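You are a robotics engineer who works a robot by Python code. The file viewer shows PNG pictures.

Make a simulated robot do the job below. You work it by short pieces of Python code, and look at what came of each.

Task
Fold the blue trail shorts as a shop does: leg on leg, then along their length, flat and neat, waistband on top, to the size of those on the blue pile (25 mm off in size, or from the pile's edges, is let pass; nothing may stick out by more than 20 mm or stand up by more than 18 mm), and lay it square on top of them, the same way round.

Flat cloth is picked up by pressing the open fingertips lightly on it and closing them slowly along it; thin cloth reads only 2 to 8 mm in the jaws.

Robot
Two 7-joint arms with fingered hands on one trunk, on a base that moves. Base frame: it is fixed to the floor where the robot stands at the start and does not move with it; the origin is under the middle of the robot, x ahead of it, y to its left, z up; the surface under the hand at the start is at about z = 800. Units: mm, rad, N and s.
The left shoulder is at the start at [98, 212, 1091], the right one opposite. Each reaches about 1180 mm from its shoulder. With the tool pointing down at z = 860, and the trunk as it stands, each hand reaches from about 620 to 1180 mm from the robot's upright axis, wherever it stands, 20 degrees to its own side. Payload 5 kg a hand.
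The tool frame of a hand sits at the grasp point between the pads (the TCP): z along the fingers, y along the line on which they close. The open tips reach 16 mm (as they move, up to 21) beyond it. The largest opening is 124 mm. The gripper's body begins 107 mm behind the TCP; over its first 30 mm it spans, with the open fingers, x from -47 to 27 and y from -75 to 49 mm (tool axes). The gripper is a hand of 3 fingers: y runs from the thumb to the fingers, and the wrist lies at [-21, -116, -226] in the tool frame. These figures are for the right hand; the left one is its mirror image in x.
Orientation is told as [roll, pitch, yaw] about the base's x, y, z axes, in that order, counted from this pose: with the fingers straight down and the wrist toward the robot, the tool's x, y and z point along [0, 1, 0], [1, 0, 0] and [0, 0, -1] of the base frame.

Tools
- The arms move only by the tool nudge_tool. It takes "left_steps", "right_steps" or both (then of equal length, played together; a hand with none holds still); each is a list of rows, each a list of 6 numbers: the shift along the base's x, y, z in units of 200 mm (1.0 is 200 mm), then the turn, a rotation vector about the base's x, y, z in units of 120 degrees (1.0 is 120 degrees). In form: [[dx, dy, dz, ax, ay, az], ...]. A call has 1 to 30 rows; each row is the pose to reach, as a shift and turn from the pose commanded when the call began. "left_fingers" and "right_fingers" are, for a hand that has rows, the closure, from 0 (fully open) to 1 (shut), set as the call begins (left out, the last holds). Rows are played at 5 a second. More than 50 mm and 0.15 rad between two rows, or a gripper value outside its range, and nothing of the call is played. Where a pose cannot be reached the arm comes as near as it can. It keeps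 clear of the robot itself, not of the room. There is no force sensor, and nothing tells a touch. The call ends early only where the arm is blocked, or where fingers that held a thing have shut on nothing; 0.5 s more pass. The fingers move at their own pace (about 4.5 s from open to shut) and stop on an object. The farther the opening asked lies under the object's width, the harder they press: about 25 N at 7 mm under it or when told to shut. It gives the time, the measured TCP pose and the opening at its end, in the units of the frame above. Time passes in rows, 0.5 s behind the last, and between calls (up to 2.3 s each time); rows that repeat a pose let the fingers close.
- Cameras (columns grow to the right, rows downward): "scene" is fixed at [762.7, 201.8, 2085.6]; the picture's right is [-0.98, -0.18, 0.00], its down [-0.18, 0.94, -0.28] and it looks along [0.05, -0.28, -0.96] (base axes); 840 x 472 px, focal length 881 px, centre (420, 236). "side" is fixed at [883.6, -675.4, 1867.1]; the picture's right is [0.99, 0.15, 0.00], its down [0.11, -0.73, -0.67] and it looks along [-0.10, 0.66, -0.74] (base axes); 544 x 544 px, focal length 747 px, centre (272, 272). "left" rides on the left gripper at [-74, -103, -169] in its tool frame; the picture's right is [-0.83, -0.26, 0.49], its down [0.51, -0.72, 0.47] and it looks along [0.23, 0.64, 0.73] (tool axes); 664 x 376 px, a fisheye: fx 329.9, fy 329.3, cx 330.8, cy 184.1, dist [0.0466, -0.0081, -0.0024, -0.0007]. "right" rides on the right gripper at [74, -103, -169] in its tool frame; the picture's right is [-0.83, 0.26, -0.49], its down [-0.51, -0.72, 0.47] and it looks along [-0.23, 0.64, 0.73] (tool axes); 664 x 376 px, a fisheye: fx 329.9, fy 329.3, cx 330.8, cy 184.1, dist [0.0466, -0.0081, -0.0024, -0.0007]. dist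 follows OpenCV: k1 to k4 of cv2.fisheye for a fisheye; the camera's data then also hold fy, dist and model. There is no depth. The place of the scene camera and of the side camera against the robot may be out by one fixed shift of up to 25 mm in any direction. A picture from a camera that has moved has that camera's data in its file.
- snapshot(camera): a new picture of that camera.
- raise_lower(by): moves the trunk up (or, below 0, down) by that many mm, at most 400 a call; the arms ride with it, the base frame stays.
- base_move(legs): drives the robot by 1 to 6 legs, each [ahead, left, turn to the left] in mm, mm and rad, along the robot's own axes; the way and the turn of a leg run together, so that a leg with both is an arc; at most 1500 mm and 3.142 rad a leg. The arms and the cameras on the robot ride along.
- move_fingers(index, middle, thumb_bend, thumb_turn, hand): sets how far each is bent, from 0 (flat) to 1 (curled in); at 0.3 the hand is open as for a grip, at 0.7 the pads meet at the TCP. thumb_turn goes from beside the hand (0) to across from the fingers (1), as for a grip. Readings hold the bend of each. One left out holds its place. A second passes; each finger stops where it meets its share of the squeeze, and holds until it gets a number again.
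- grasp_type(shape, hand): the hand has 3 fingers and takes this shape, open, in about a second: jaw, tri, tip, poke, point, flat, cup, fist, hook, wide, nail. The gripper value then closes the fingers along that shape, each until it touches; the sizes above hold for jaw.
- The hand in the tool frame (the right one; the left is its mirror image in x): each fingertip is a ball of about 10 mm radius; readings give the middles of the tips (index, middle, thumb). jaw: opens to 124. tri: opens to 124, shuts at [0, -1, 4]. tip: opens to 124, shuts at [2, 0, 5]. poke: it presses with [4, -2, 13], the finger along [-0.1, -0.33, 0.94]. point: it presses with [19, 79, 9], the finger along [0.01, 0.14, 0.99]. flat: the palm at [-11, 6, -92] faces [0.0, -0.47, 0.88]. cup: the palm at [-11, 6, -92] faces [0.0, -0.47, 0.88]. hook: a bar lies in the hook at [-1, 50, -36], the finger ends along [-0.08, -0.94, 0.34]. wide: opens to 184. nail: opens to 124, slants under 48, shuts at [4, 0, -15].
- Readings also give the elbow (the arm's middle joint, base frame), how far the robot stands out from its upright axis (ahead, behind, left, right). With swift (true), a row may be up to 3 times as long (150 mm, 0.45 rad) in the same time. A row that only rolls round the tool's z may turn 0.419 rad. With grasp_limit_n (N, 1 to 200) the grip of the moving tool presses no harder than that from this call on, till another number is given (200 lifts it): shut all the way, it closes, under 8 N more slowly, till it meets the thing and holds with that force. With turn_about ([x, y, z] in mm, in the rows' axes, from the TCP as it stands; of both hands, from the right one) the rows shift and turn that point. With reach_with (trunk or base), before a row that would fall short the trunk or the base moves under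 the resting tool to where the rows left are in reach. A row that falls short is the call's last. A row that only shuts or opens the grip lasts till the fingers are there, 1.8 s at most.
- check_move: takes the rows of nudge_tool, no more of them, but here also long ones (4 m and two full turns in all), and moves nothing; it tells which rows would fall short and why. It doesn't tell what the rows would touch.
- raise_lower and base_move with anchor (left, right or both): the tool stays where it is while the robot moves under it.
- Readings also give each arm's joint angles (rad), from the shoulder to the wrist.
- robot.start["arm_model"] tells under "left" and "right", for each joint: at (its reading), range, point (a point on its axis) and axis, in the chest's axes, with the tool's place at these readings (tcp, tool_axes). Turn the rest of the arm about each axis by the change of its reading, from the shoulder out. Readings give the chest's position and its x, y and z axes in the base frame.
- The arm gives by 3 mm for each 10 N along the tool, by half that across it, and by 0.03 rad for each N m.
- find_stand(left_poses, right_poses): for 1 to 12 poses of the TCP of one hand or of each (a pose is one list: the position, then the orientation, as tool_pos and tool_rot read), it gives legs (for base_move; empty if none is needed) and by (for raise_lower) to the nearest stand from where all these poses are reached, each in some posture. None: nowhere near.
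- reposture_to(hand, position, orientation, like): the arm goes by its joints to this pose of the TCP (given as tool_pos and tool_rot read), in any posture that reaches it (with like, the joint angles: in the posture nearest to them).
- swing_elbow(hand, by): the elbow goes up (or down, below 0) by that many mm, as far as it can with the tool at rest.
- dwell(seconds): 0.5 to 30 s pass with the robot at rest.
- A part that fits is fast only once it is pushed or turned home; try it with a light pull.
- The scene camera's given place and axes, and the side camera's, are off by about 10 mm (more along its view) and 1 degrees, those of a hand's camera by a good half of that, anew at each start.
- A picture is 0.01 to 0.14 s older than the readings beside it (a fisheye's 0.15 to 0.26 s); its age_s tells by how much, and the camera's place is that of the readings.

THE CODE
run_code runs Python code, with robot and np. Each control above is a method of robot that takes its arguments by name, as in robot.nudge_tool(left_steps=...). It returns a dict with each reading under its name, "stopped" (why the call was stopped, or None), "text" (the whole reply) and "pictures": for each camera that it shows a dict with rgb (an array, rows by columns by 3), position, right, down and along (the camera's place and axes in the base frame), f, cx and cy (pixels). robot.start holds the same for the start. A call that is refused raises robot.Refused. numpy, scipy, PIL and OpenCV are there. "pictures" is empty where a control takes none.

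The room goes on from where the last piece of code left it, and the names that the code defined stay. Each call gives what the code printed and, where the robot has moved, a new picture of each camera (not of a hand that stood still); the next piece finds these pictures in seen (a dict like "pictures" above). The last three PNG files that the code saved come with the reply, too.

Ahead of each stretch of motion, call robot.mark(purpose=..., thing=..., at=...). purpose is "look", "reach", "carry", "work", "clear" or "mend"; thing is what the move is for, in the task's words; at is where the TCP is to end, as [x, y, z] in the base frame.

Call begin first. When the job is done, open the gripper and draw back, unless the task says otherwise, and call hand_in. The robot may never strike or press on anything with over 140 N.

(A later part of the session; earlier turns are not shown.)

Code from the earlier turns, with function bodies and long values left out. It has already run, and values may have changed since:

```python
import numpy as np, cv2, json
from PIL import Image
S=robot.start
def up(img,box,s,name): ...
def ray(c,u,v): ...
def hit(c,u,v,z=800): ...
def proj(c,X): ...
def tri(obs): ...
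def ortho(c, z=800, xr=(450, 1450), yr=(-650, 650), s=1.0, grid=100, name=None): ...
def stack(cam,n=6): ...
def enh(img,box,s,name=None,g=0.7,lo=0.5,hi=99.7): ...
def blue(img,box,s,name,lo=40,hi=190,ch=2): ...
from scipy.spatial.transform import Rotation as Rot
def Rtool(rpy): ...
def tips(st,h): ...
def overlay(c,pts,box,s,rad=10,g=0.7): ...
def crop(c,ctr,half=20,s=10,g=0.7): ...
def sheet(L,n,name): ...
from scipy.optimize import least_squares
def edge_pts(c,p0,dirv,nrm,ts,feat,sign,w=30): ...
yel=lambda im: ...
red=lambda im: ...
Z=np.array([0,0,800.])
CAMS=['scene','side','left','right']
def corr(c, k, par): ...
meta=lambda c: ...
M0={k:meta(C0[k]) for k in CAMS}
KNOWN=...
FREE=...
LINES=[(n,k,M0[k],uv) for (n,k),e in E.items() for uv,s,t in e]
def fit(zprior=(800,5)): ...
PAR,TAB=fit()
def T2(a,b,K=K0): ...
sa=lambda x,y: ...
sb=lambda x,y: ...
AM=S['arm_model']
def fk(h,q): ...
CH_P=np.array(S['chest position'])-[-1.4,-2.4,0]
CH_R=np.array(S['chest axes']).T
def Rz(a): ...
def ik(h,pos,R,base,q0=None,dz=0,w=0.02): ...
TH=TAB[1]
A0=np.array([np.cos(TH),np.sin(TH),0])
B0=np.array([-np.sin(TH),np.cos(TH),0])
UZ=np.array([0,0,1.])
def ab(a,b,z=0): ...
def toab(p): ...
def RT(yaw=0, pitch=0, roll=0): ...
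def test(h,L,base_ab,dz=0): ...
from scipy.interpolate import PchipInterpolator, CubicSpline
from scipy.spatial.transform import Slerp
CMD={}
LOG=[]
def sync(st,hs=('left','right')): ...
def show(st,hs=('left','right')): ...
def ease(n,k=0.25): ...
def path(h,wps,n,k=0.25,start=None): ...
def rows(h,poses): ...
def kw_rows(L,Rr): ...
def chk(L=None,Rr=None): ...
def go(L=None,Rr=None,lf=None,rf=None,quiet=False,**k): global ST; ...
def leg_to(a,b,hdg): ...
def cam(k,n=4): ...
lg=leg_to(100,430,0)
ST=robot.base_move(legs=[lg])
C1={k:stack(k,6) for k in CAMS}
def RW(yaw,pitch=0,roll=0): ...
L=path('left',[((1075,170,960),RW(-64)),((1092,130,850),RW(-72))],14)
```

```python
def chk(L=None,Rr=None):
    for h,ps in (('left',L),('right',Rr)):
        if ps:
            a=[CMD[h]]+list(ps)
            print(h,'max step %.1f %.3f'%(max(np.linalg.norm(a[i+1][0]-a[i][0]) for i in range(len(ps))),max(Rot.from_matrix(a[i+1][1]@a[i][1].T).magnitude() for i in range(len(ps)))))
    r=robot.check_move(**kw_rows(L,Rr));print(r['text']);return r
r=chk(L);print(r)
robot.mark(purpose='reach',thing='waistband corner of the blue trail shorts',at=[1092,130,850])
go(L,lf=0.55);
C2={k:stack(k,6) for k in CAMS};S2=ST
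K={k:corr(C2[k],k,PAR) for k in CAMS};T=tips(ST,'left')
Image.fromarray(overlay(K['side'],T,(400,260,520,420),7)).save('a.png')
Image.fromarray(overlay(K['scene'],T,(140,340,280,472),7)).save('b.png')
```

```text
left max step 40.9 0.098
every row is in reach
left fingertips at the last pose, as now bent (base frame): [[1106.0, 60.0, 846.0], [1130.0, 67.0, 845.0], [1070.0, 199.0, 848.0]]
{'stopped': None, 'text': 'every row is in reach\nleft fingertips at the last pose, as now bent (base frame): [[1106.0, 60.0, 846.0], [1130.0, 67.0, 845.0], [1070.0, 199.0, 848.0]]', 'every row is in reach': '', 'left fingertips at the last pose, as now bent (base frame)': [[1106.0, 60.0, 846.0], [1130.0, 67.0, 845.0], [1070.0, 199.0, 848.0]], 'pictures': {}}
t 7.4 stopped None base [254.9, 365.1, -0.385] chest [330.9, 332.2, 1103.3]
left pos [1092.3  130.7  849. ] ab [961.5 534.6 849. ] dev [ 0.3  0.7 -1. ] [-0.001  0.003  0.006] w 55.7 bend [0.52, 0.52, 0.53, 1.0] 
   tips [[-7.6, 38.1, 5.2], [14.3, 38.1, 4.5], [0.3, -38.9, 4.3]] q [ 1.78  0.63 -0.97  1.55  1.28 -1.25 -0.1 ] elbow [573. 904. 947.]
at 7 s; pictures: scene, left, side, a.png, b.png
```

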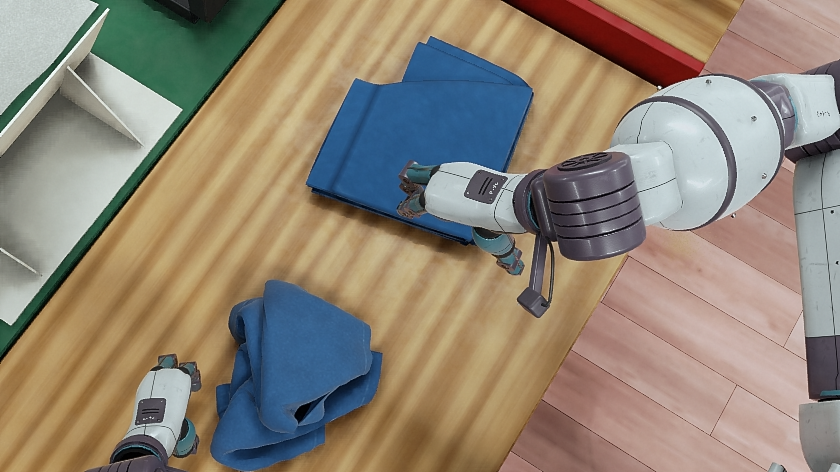

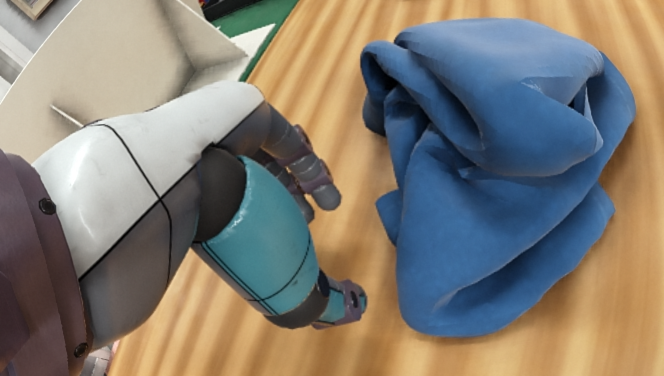

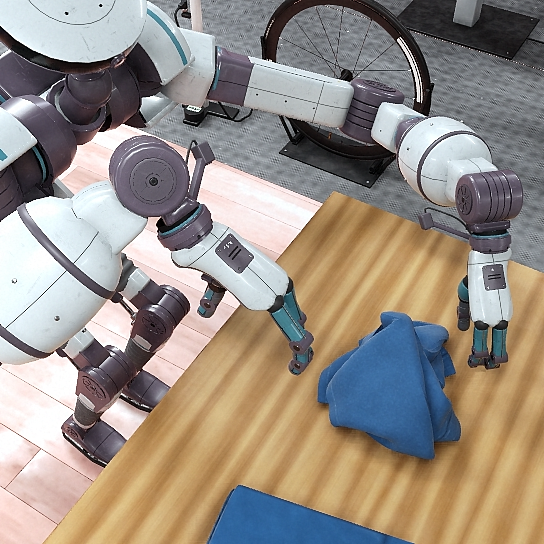

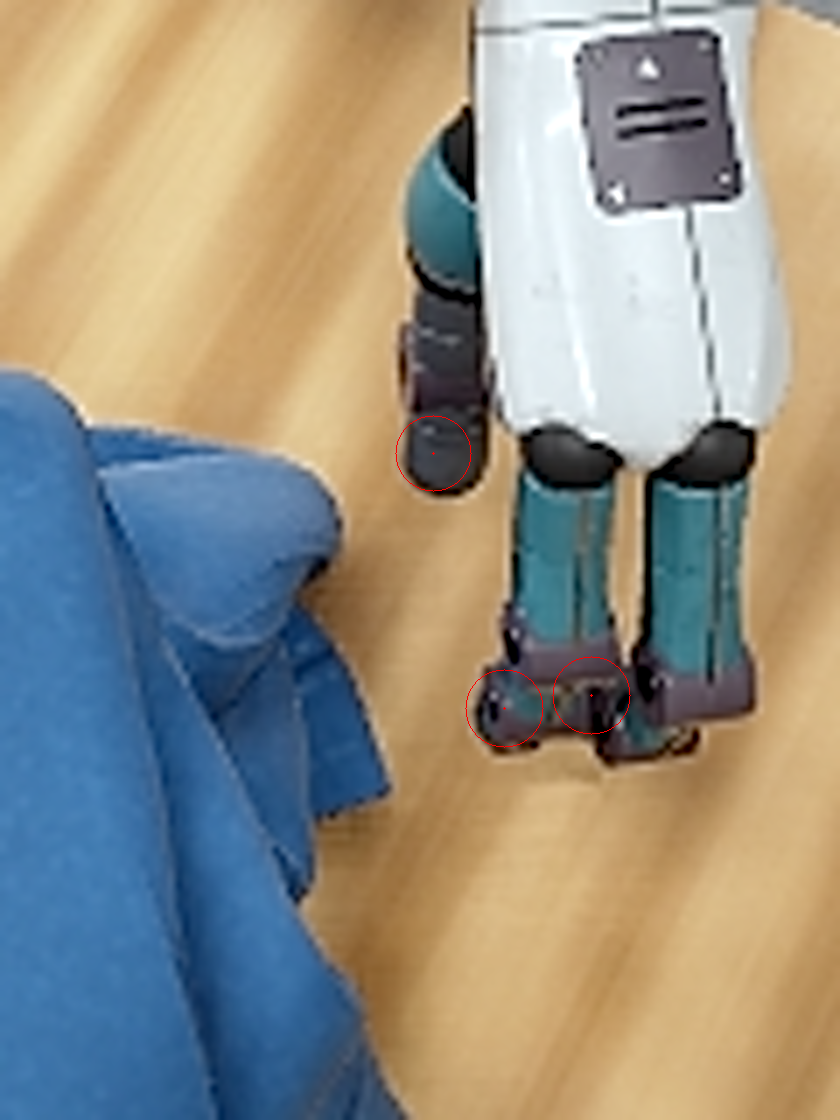

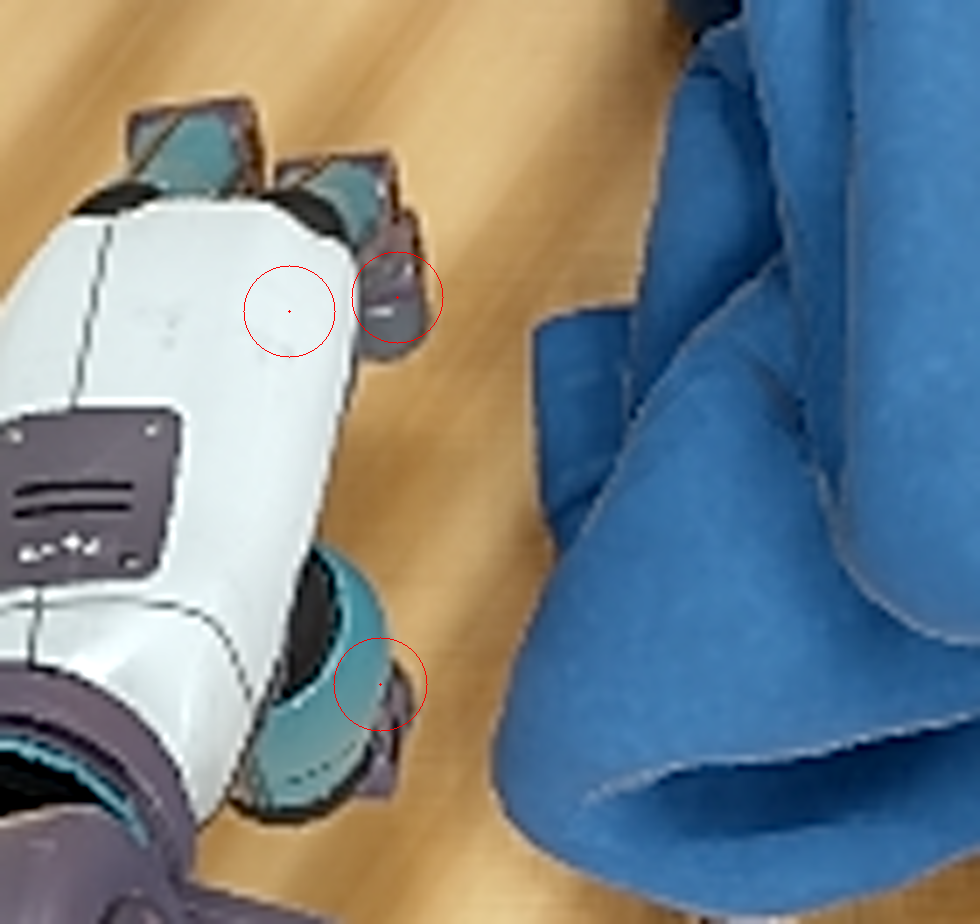

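```python
enh(C2['left']['rgb'],(290,0,650,350),3.2,'b.png',g=0.7)
sheet([crop(C2['left'],(382,210)),crop(C2['left'],(608,208)),crop(C2['left'],(326,196)),
       crop(C1['right'],(165,245)),crop(C1['right'],(312,180)),crop(C1['right'],(292,328)),
       crop(C1['left'],(592,186)),crop(C1['left'],(314,110)),crop(C1['left'],(644,165))],3,'a.png')
```

```text
at 7 s; pictures: b.png, a.png
```

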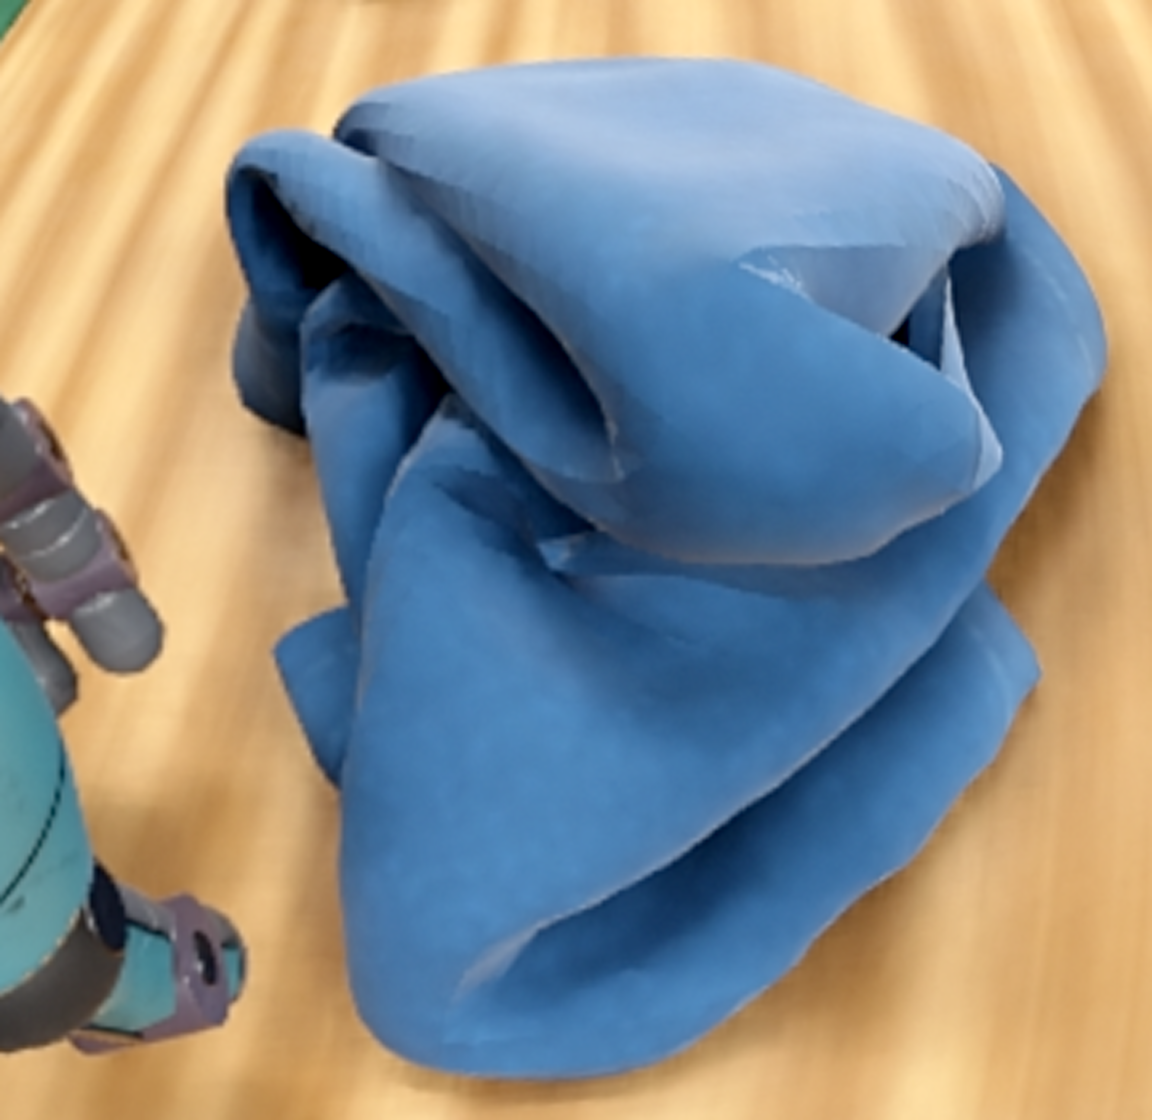

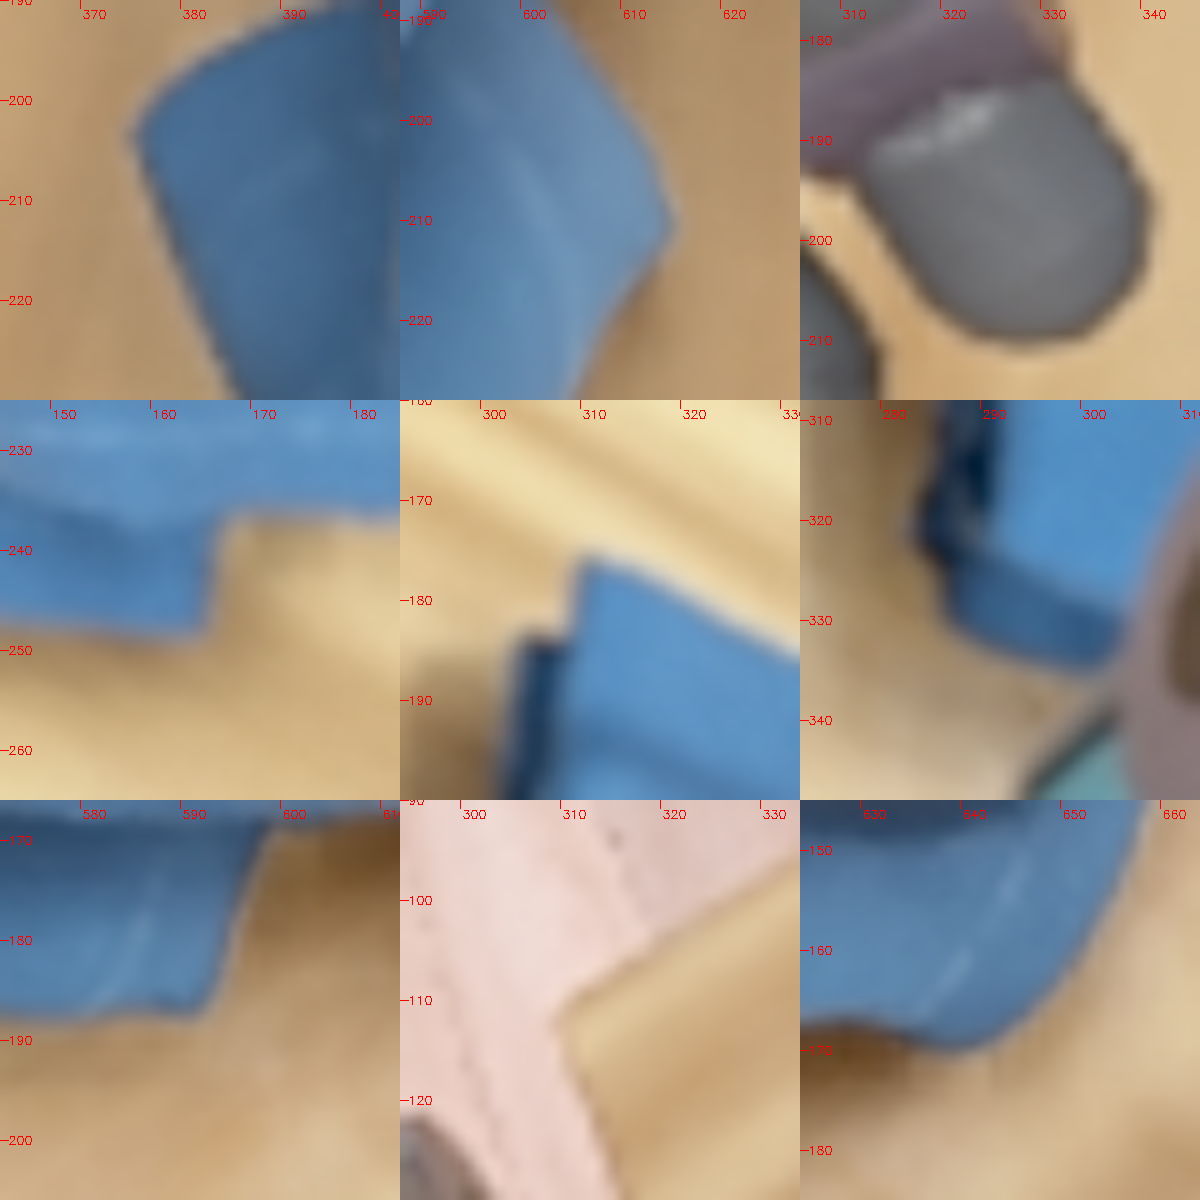

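```python
m1={k:meta(C1[k]) for k in CAMS};m2={k:meta(C2[k]) for k in CAMS}
T2l=tips(S2,'left')
KNOWN+=[('side',M0['side'],T2l[2],(463.7,324.6),1.2),('side',M0['side'],T2l[0],(473.1,361.7),2),('scene',M0['scene'],T2l[0],(195.3,385.7),1.2),('left',m2['left'],T2l[0],(328.5,198),1)]
FREE[0].append(('right',m1['right'],(165.7,249.3)))
FREE[1]+=[('left',m2['left'],(615.5,210.5)),('left',m1['left'],(592.7,188))]
FREE[2].append(('left',m2['left'],(375.2,203)))
FREE[3].append(('right',m1['right'],(310.3,175)))
FREE.append([('left',M0['left'],(313.7,36.3)),('left',m1['left'],(309.5,111))])
LINES=[l for l in LINES if not(l[0]=='near' and l[1]=='left')]
for k,c,mm,n,p0,dv,nr,ts,ft,sg in [
  ('right',C1['right'],m1['right'],'far',Z+1255*A0,B0,A0,range(300,660,40),lambda im:(im[...,0]-im[...,2]),-1),
  ('left',C1['left'],m1['left'],'far',Z+1255*A0,B0,A0,range(380,640,40),lambda im:(im[...,0]-im[...,2]),-1),
  ('left',C1['left'],m1['left'],'leftedge',Z+810*B0,A0,B0,list(range(700,800,30))+list(range(1050,1240,40)),yel,-1),
  ('left',C2['left'],m2['left'],'far',Z+1255*A0,B0,A0,range(-100,250,50),lambda im:(im[...,0]-im[...,2]),-1),
  ('right',C1['right'],m1['right'],'near',Z+552*A0,B0,A0,range(380,480,20),yel,1)]:
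    e=edge_pts(corr(c,k,PAR),p0,dv,nr,ts,ft,sg);print(k,n,[(t,float(s)) for _,s,t in e])
    LINES+=[(n,k,mm,uv) for uv,s,t in e]
PAR,TAB=fit((800,8))
```

```text
right far [(300, -4.5), (340, -3.5), (380, -4.0), (420, -3.0), (460, -2.5), (500, -2.5), (540, 0.0), (580, -1.0), (620, 0.5)]
left far [(380, -6.5), (420, -6.0), (460, -5.0), (500, -4.5), (540, -3.5), (580, -4.0), (620, -2.5)]
left leftedge [(730, -6.5), (760, -7.0), (790, -7.0), (1050, -6.0), (1090, -3.5), (1130, -6.0), (1170, -6.5), (1210, -6.5)]
left far [(150, -11.0), (200, -8.5)]
right near [(420, 3.5)]
cost 23.767081461870188 shift [-3.261 -8.548 14.368] table [ 798.356   -0.392  553.16  1252.66   806.597]
{'scene': array([  5.942, -12.968, -13.335,   0.008,   0.005,   0.002]), 'side': array([ -4.082,  -4.279, -17.214,  -0.004,  -0.009,  -0.004]), 'left': array([-8.544,  0.503, -5.038, -0.003,  0.013,  0.002]), 'right': array([-1.808,  1.13 , -5.689,  0.004, -0.007,  0.001])}
[[ 845.049   -7.342  808.821]
 [ 902.681  134.179  803.447]
 [1072.63    84.993  811.966]
 [1008.21  -235.523  839.733]
 [ 747.137 -190.768  842.285]
 [1453.134  268.441  805.765]]
[('scene', array([2.1, 0.7])), ('scene', array([-1.8, -1.7])), ('side', array([ 1.8, -0. ])), ('side', array([0.8, 0.4])), ('side', array([ 0.4, -0.8])), ('side', array([-1.3, -1.1])), ('left', array([ 0. , -1.5])), ('left', array([ 0.5, -0.2])), ('left', array([ 2. , -4.5])), ('right', array([0.4, 1. ])), ('right', array([0.4, 0.6])), ('right', array([ 0.5, -2.4])), ('side', array([-0.4, -0.5])), ('side', array([ 0.6, -1.1])), ('scene', array([-1.2,  0.1])), ('left', array([-0.9,  3.1]))]
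at 7 s; pictures: none, as the robot has not moved
```

```python
L=path('left',[((1078,125,834),RW(-70)),((1042,113,831),RW(-70))],8)
robot.mark(purpose='reach',thing='waistband corner of the blue trail shorts',at=[1042,113,831])
go(L,lf=0.6);
K={k:cam(k) for k in ('scene','side','left')};T=tips(ST,'left');print(T)
Image.fromarray(overlay(K['side'],T,(390,280,500,430),7)).save('a.png')
Image.fromarray(overlay(K['scene'],T,(170,330,310,472),7)).save('b.png')
Image.fromarray(overlay(K['left'],T,(230,100,480,370),4)).save('c.png')
```

```text
t 9.4 stopped None base [255.0, 365.1, -0.385] chest [330.8, 332.3, 1103.3]
left pos [1042.2  113.9  831.1] ab [921.5 500.  831.1] dev [0.2 0.9 0.1] [-0.001 -0.    -0.003] w 49.8 bend [0.54, 0.54, 0.54, 1.0] 
   tips [[-8.5, 33.9, 4.7], [14.9, 34.9, 4.7], [0.5, -36.2, 3.7]] q [ 1.74  0.64 -0.99  1.69  1.19 -1.24  0.05] elbow [565. 906. 930.]
[[1045.695   79.121  826.434]
 [1068.049   86.112  826.435]
 [1030.402  148.123  827.364]]
at 9 s; pictures: scene, left, side, a.png, b.png, c.png
```

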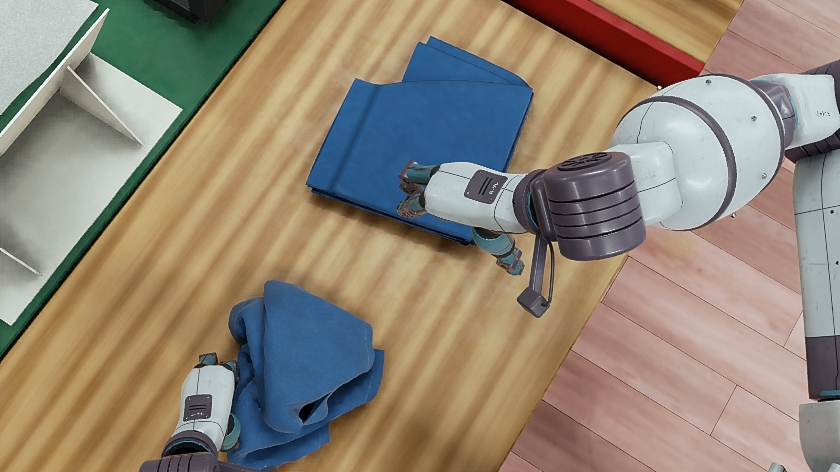

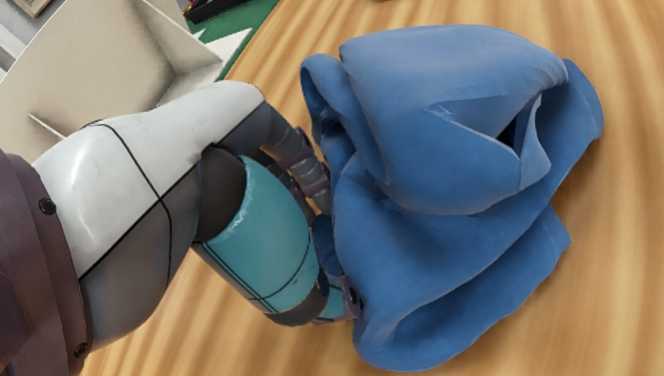

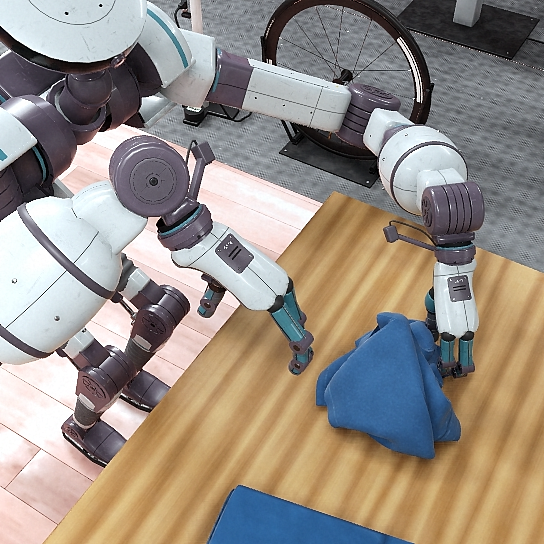

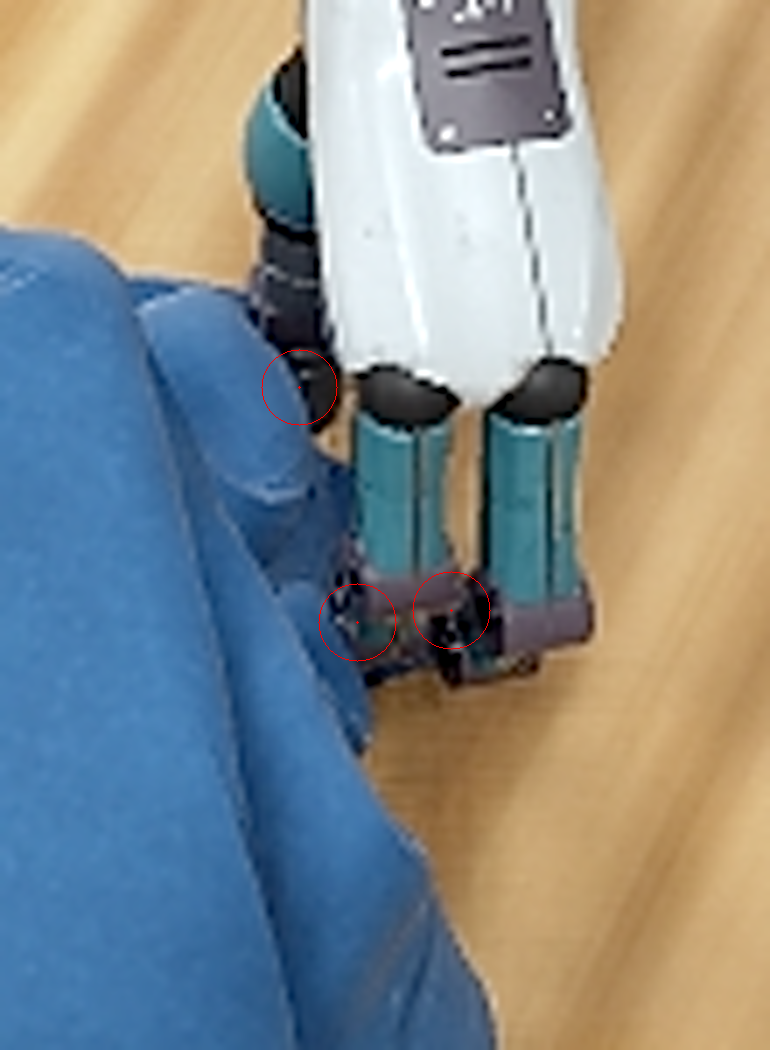

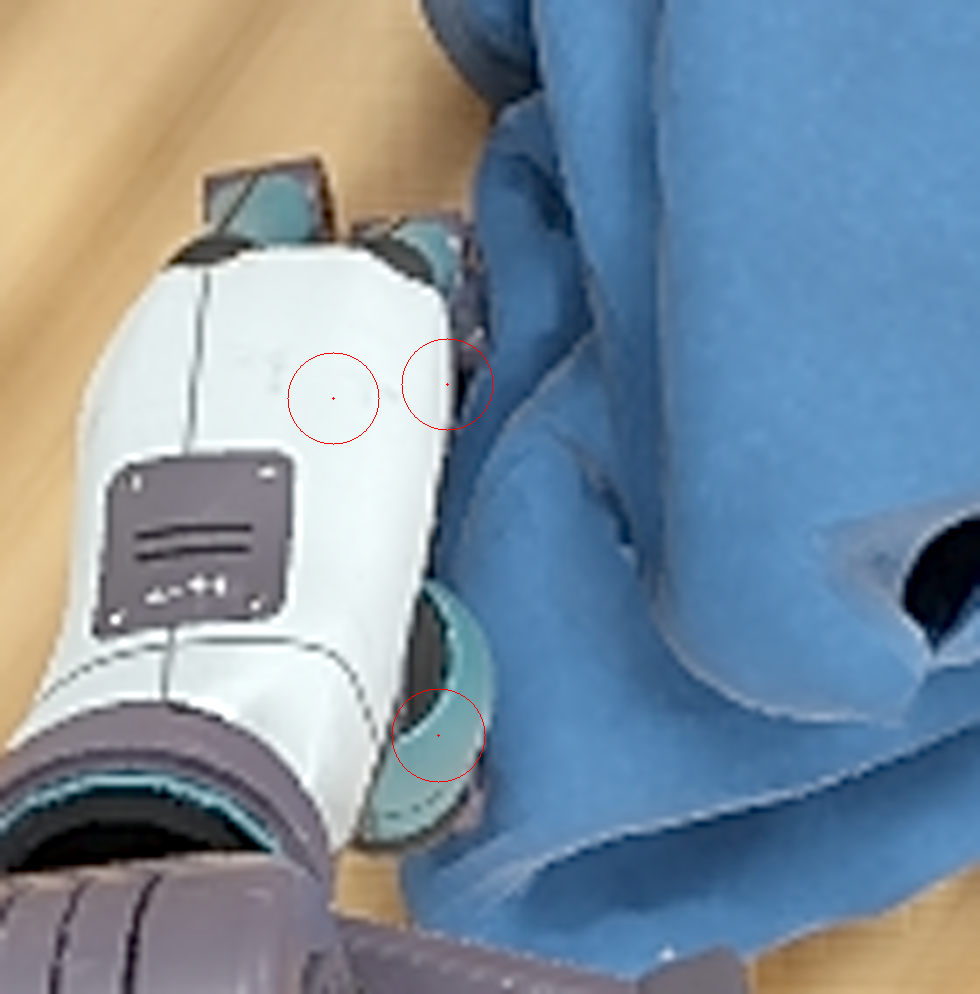

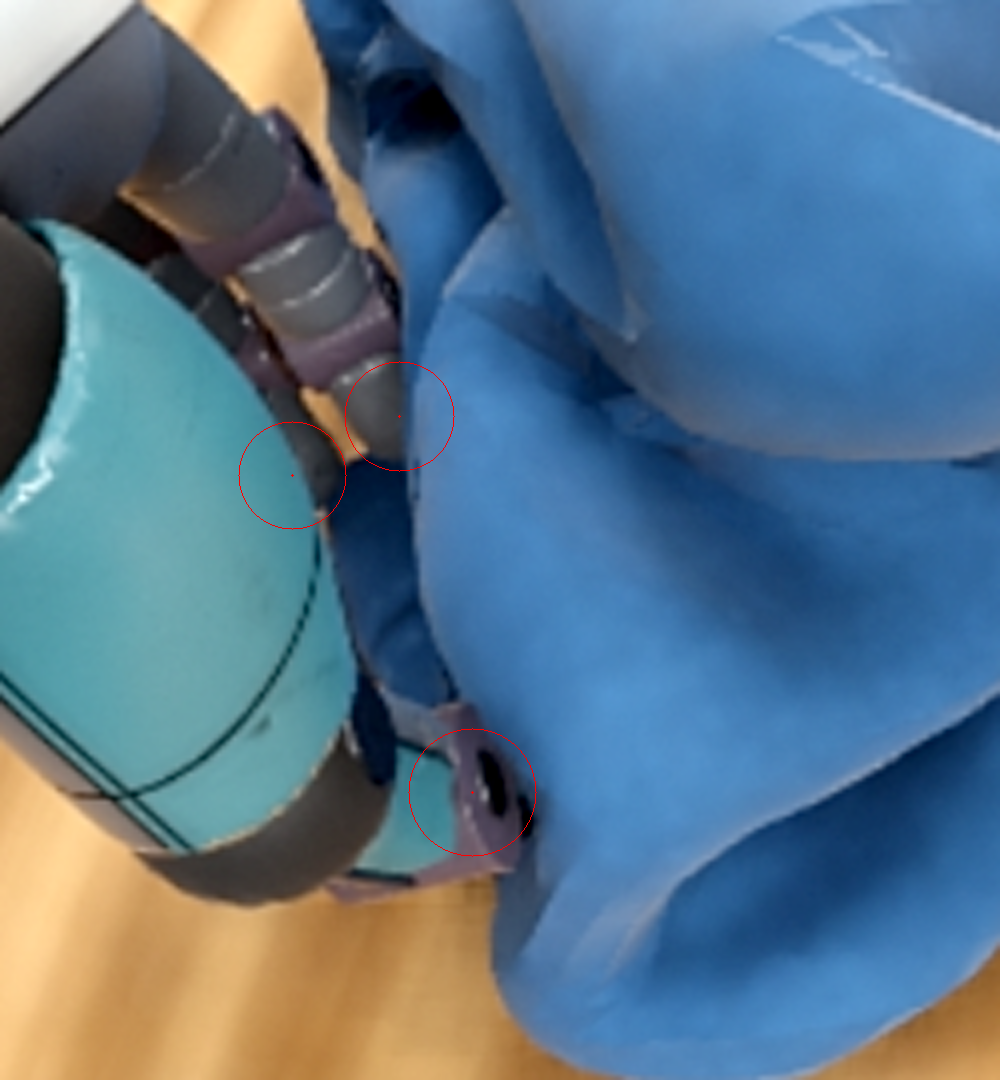

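```python
for z in (805,812):
    print(z,[hit(K['left'],230+x/4,100+y/4,z)[:2].round() for x,y in [(335,465),(410,455),(330,520),(360,650),(390,690),(410,610)]])
    print('  side',[hit(K['side'],390+x/7,280+y/7,z)[:2].round() for x,y in [(345,465),(320,455),(372,685),(430,665)]])
K={k:cam(k,12) for k in ('side','left')}
enh(K['side']['rgb'],(415,310,480,390),13,'a.png',g=0.45)
enh(K['left']['rgb'],(290,190,380,300),10,'b.png',g=0.45)
```

```text
805 [array([1073.,   74.]), array([1055.,   75.]), array([1073.,   86.]), array([1065.,  114.]), array([1058.,  122.]), array([1054.,  107.])]
  side [array([1045.,  143.]), array([1039.,  145.]), array([1053.,   76.]), array([1067.,   84.])]
812 [array([1068.,   78.]), array([1051.,   79.]), array([1069.,   89.]), array([1061.,  116.]), array([1054.,  125.]), array([1051.,  110.])]
  side [array([1044.,  137.]), array([1038.,  139.]), array([1051.,   71.]), array([1065.,   79.])]
at 9 s; pictures: a.png, b.png
```

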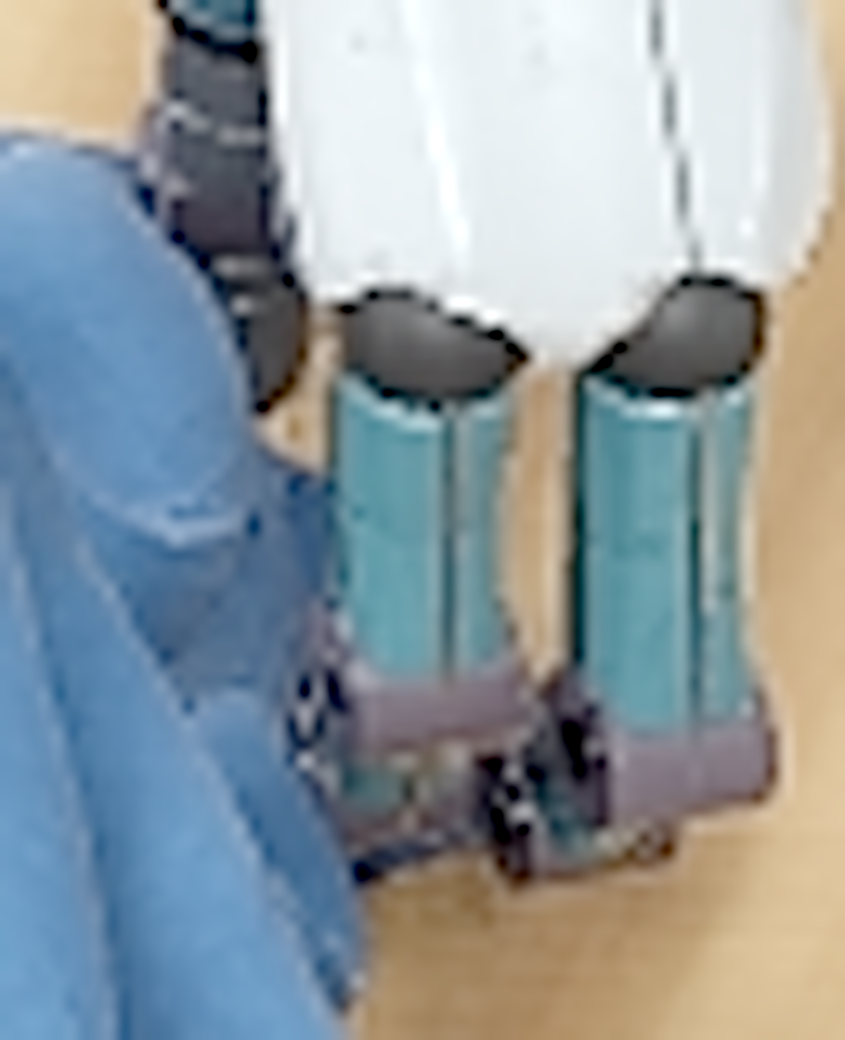

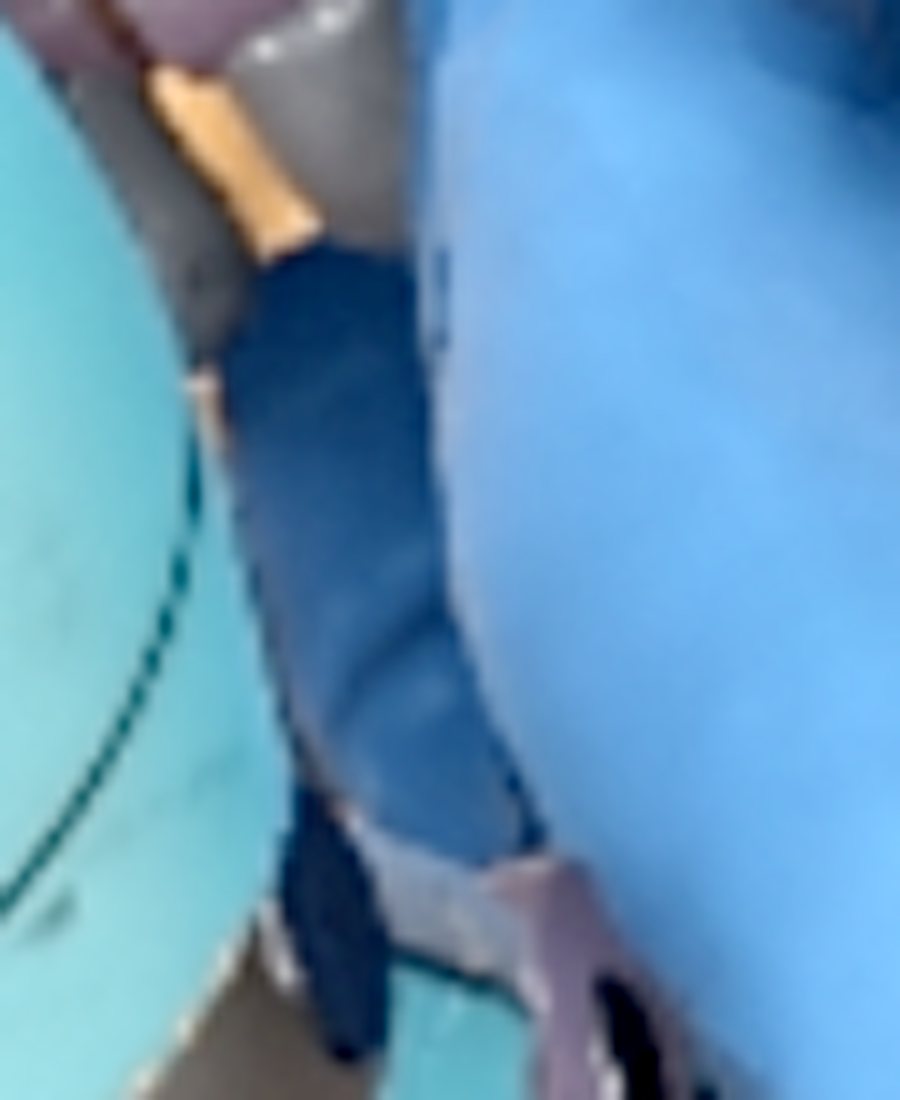

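```python
L=path('left',[((1038,111,815),RW(-70))],4)
robot.mark(purpose='reach',thing='waistband corner of the blue trail shorts',at=[1038,111,815])
go(L);
K={k:cam(k,8) for k in ('side','left')};T=tips(ST,'left');print(T)
enh(K['side']['rgb'],(405,310,480,400),11,'a.png',g=0.45)
enh(K['left']['rgb'],(280,170,400,330),7,'b.png',g=0.45);
```

```text
t 10.7 stopped None base [255.0, 365.1, -0.385] chest [330.2, 332.3, 1103.6]
left pos [1038.6  112.3  819.1] ab [918.7 497.2 819.1] dev [0.6 1.3 4.1] [ 0.     0.    -0.003] w 50.7 bend [0.54, 0.54, 0.53, 1.0] 
   tips [[-8.5, 33.9, 4.7], [15.1, 34.3, 4.0], [0.4, -35.7, 2.5]] q [ 1.72  0.64 -0.99  1.69  1.18 -1.23  0.05] elbow [562. 905. 924.]
[[1042.093   77.526  814.4  ]
 [1064.432   85.148  815.1  ]
 [1026.876  146.022  816.6  ]]
at 11 s; pictures: scene, left, side, a.png, b.png
```

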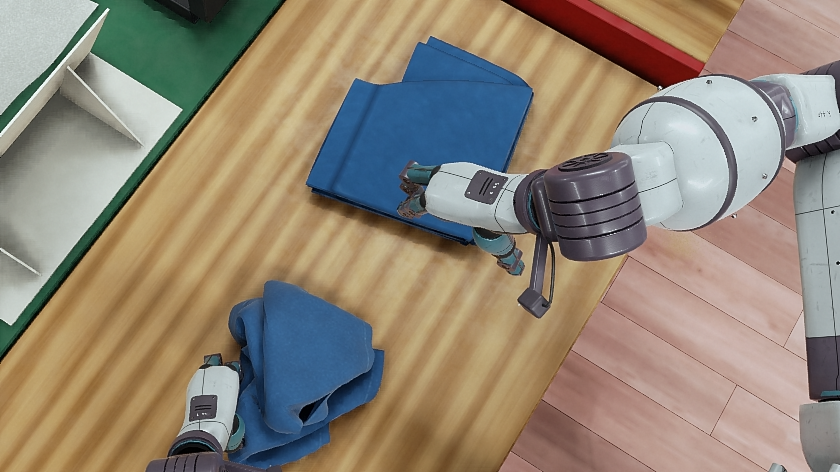

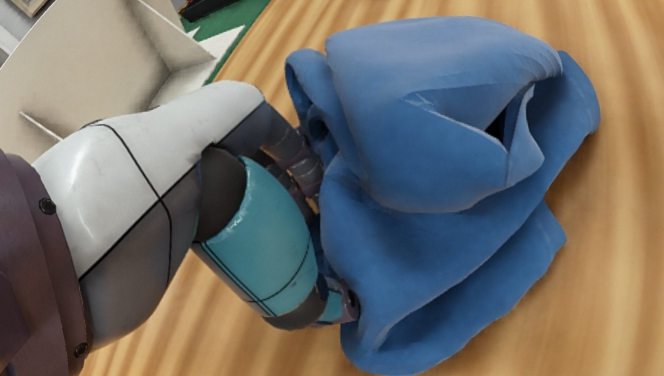

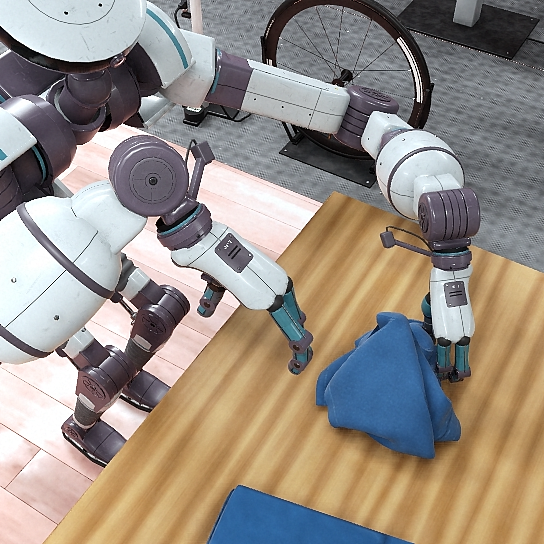

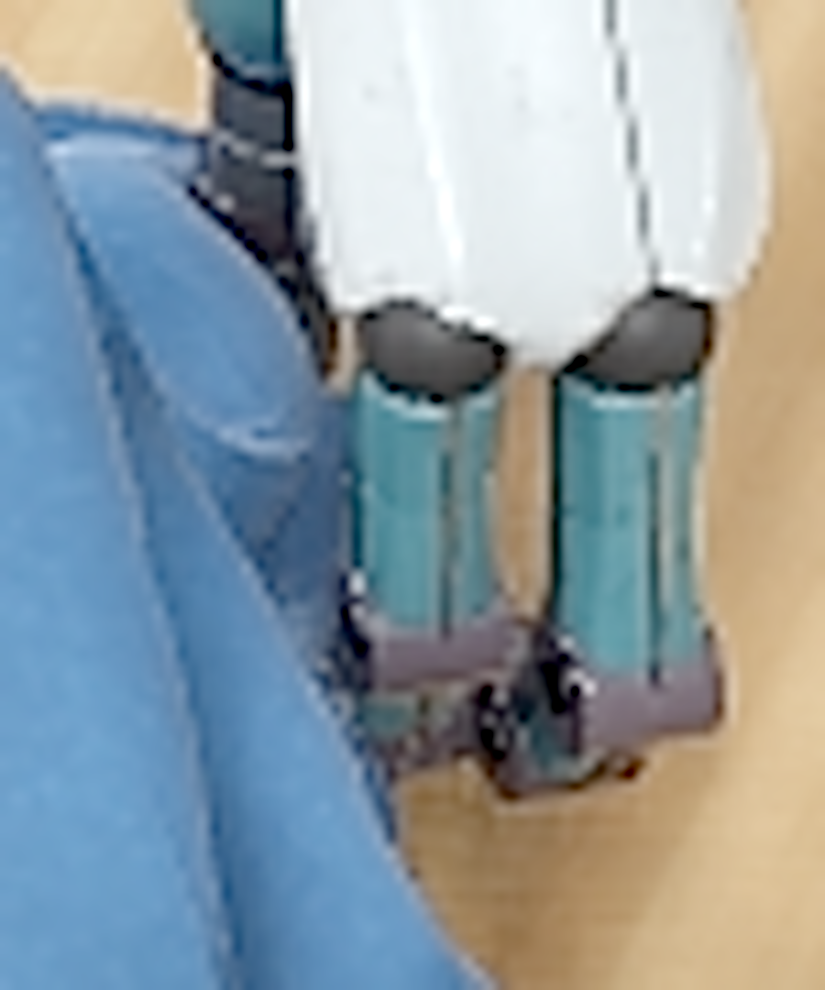

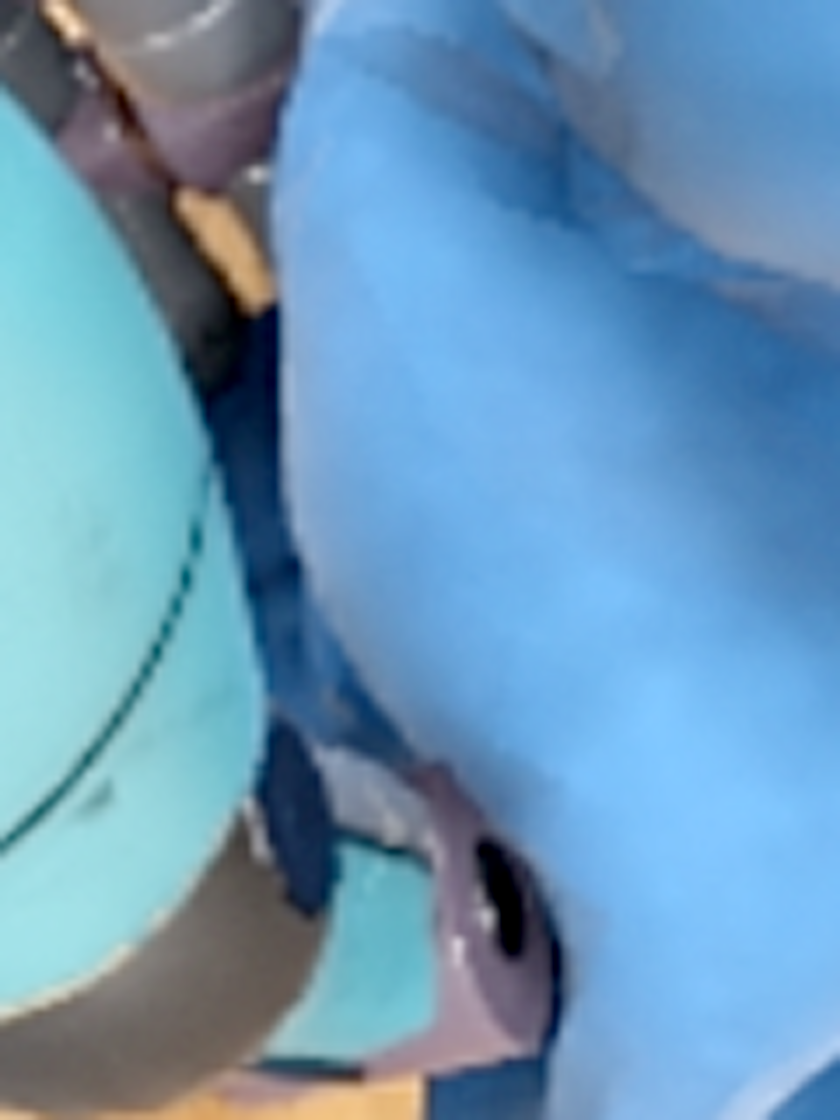

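```python
robot.mark(purpose='reach',thing='waistband corner of the blue trail shorts',at=[1038,111,817])
go([(np.array([1038,111,817.]),RW(-70))]*10,lf=1.0);
K={k:cam(k,4) for k in ('side','left')}
enh(K['side']['rgb'],(405,310,480,400),11,'a.png',g=0.45)
enh(K['left']['rgb'],(280,170,400,330),7,'b.png',g=0.45);
```

```text
t 13.2 stopped None base [254.9, 365.1, -0.385] chest [330.3, 332.4, 1103.5]
left pos [1037.8  111.8  819.3] ab [918.2 496.4 819.3] dev [-0.2  0.8  2.3] [-0.001  0.002 -0.001] w 2.5 bend [0.71, 0.72, 0.63, 1.0] 
   tips [[-8.1, 0.4, 3.6], [15.0, 2.3, 3.1], [-0.3, -20.1, 3.5]] q [ 1.72  0.63 -0.99  1.69  1.18 -1.23  0.05] elbow [562. 904. 924.]
at 14 s; pictures: scene, left, side, a.png, b.png
```

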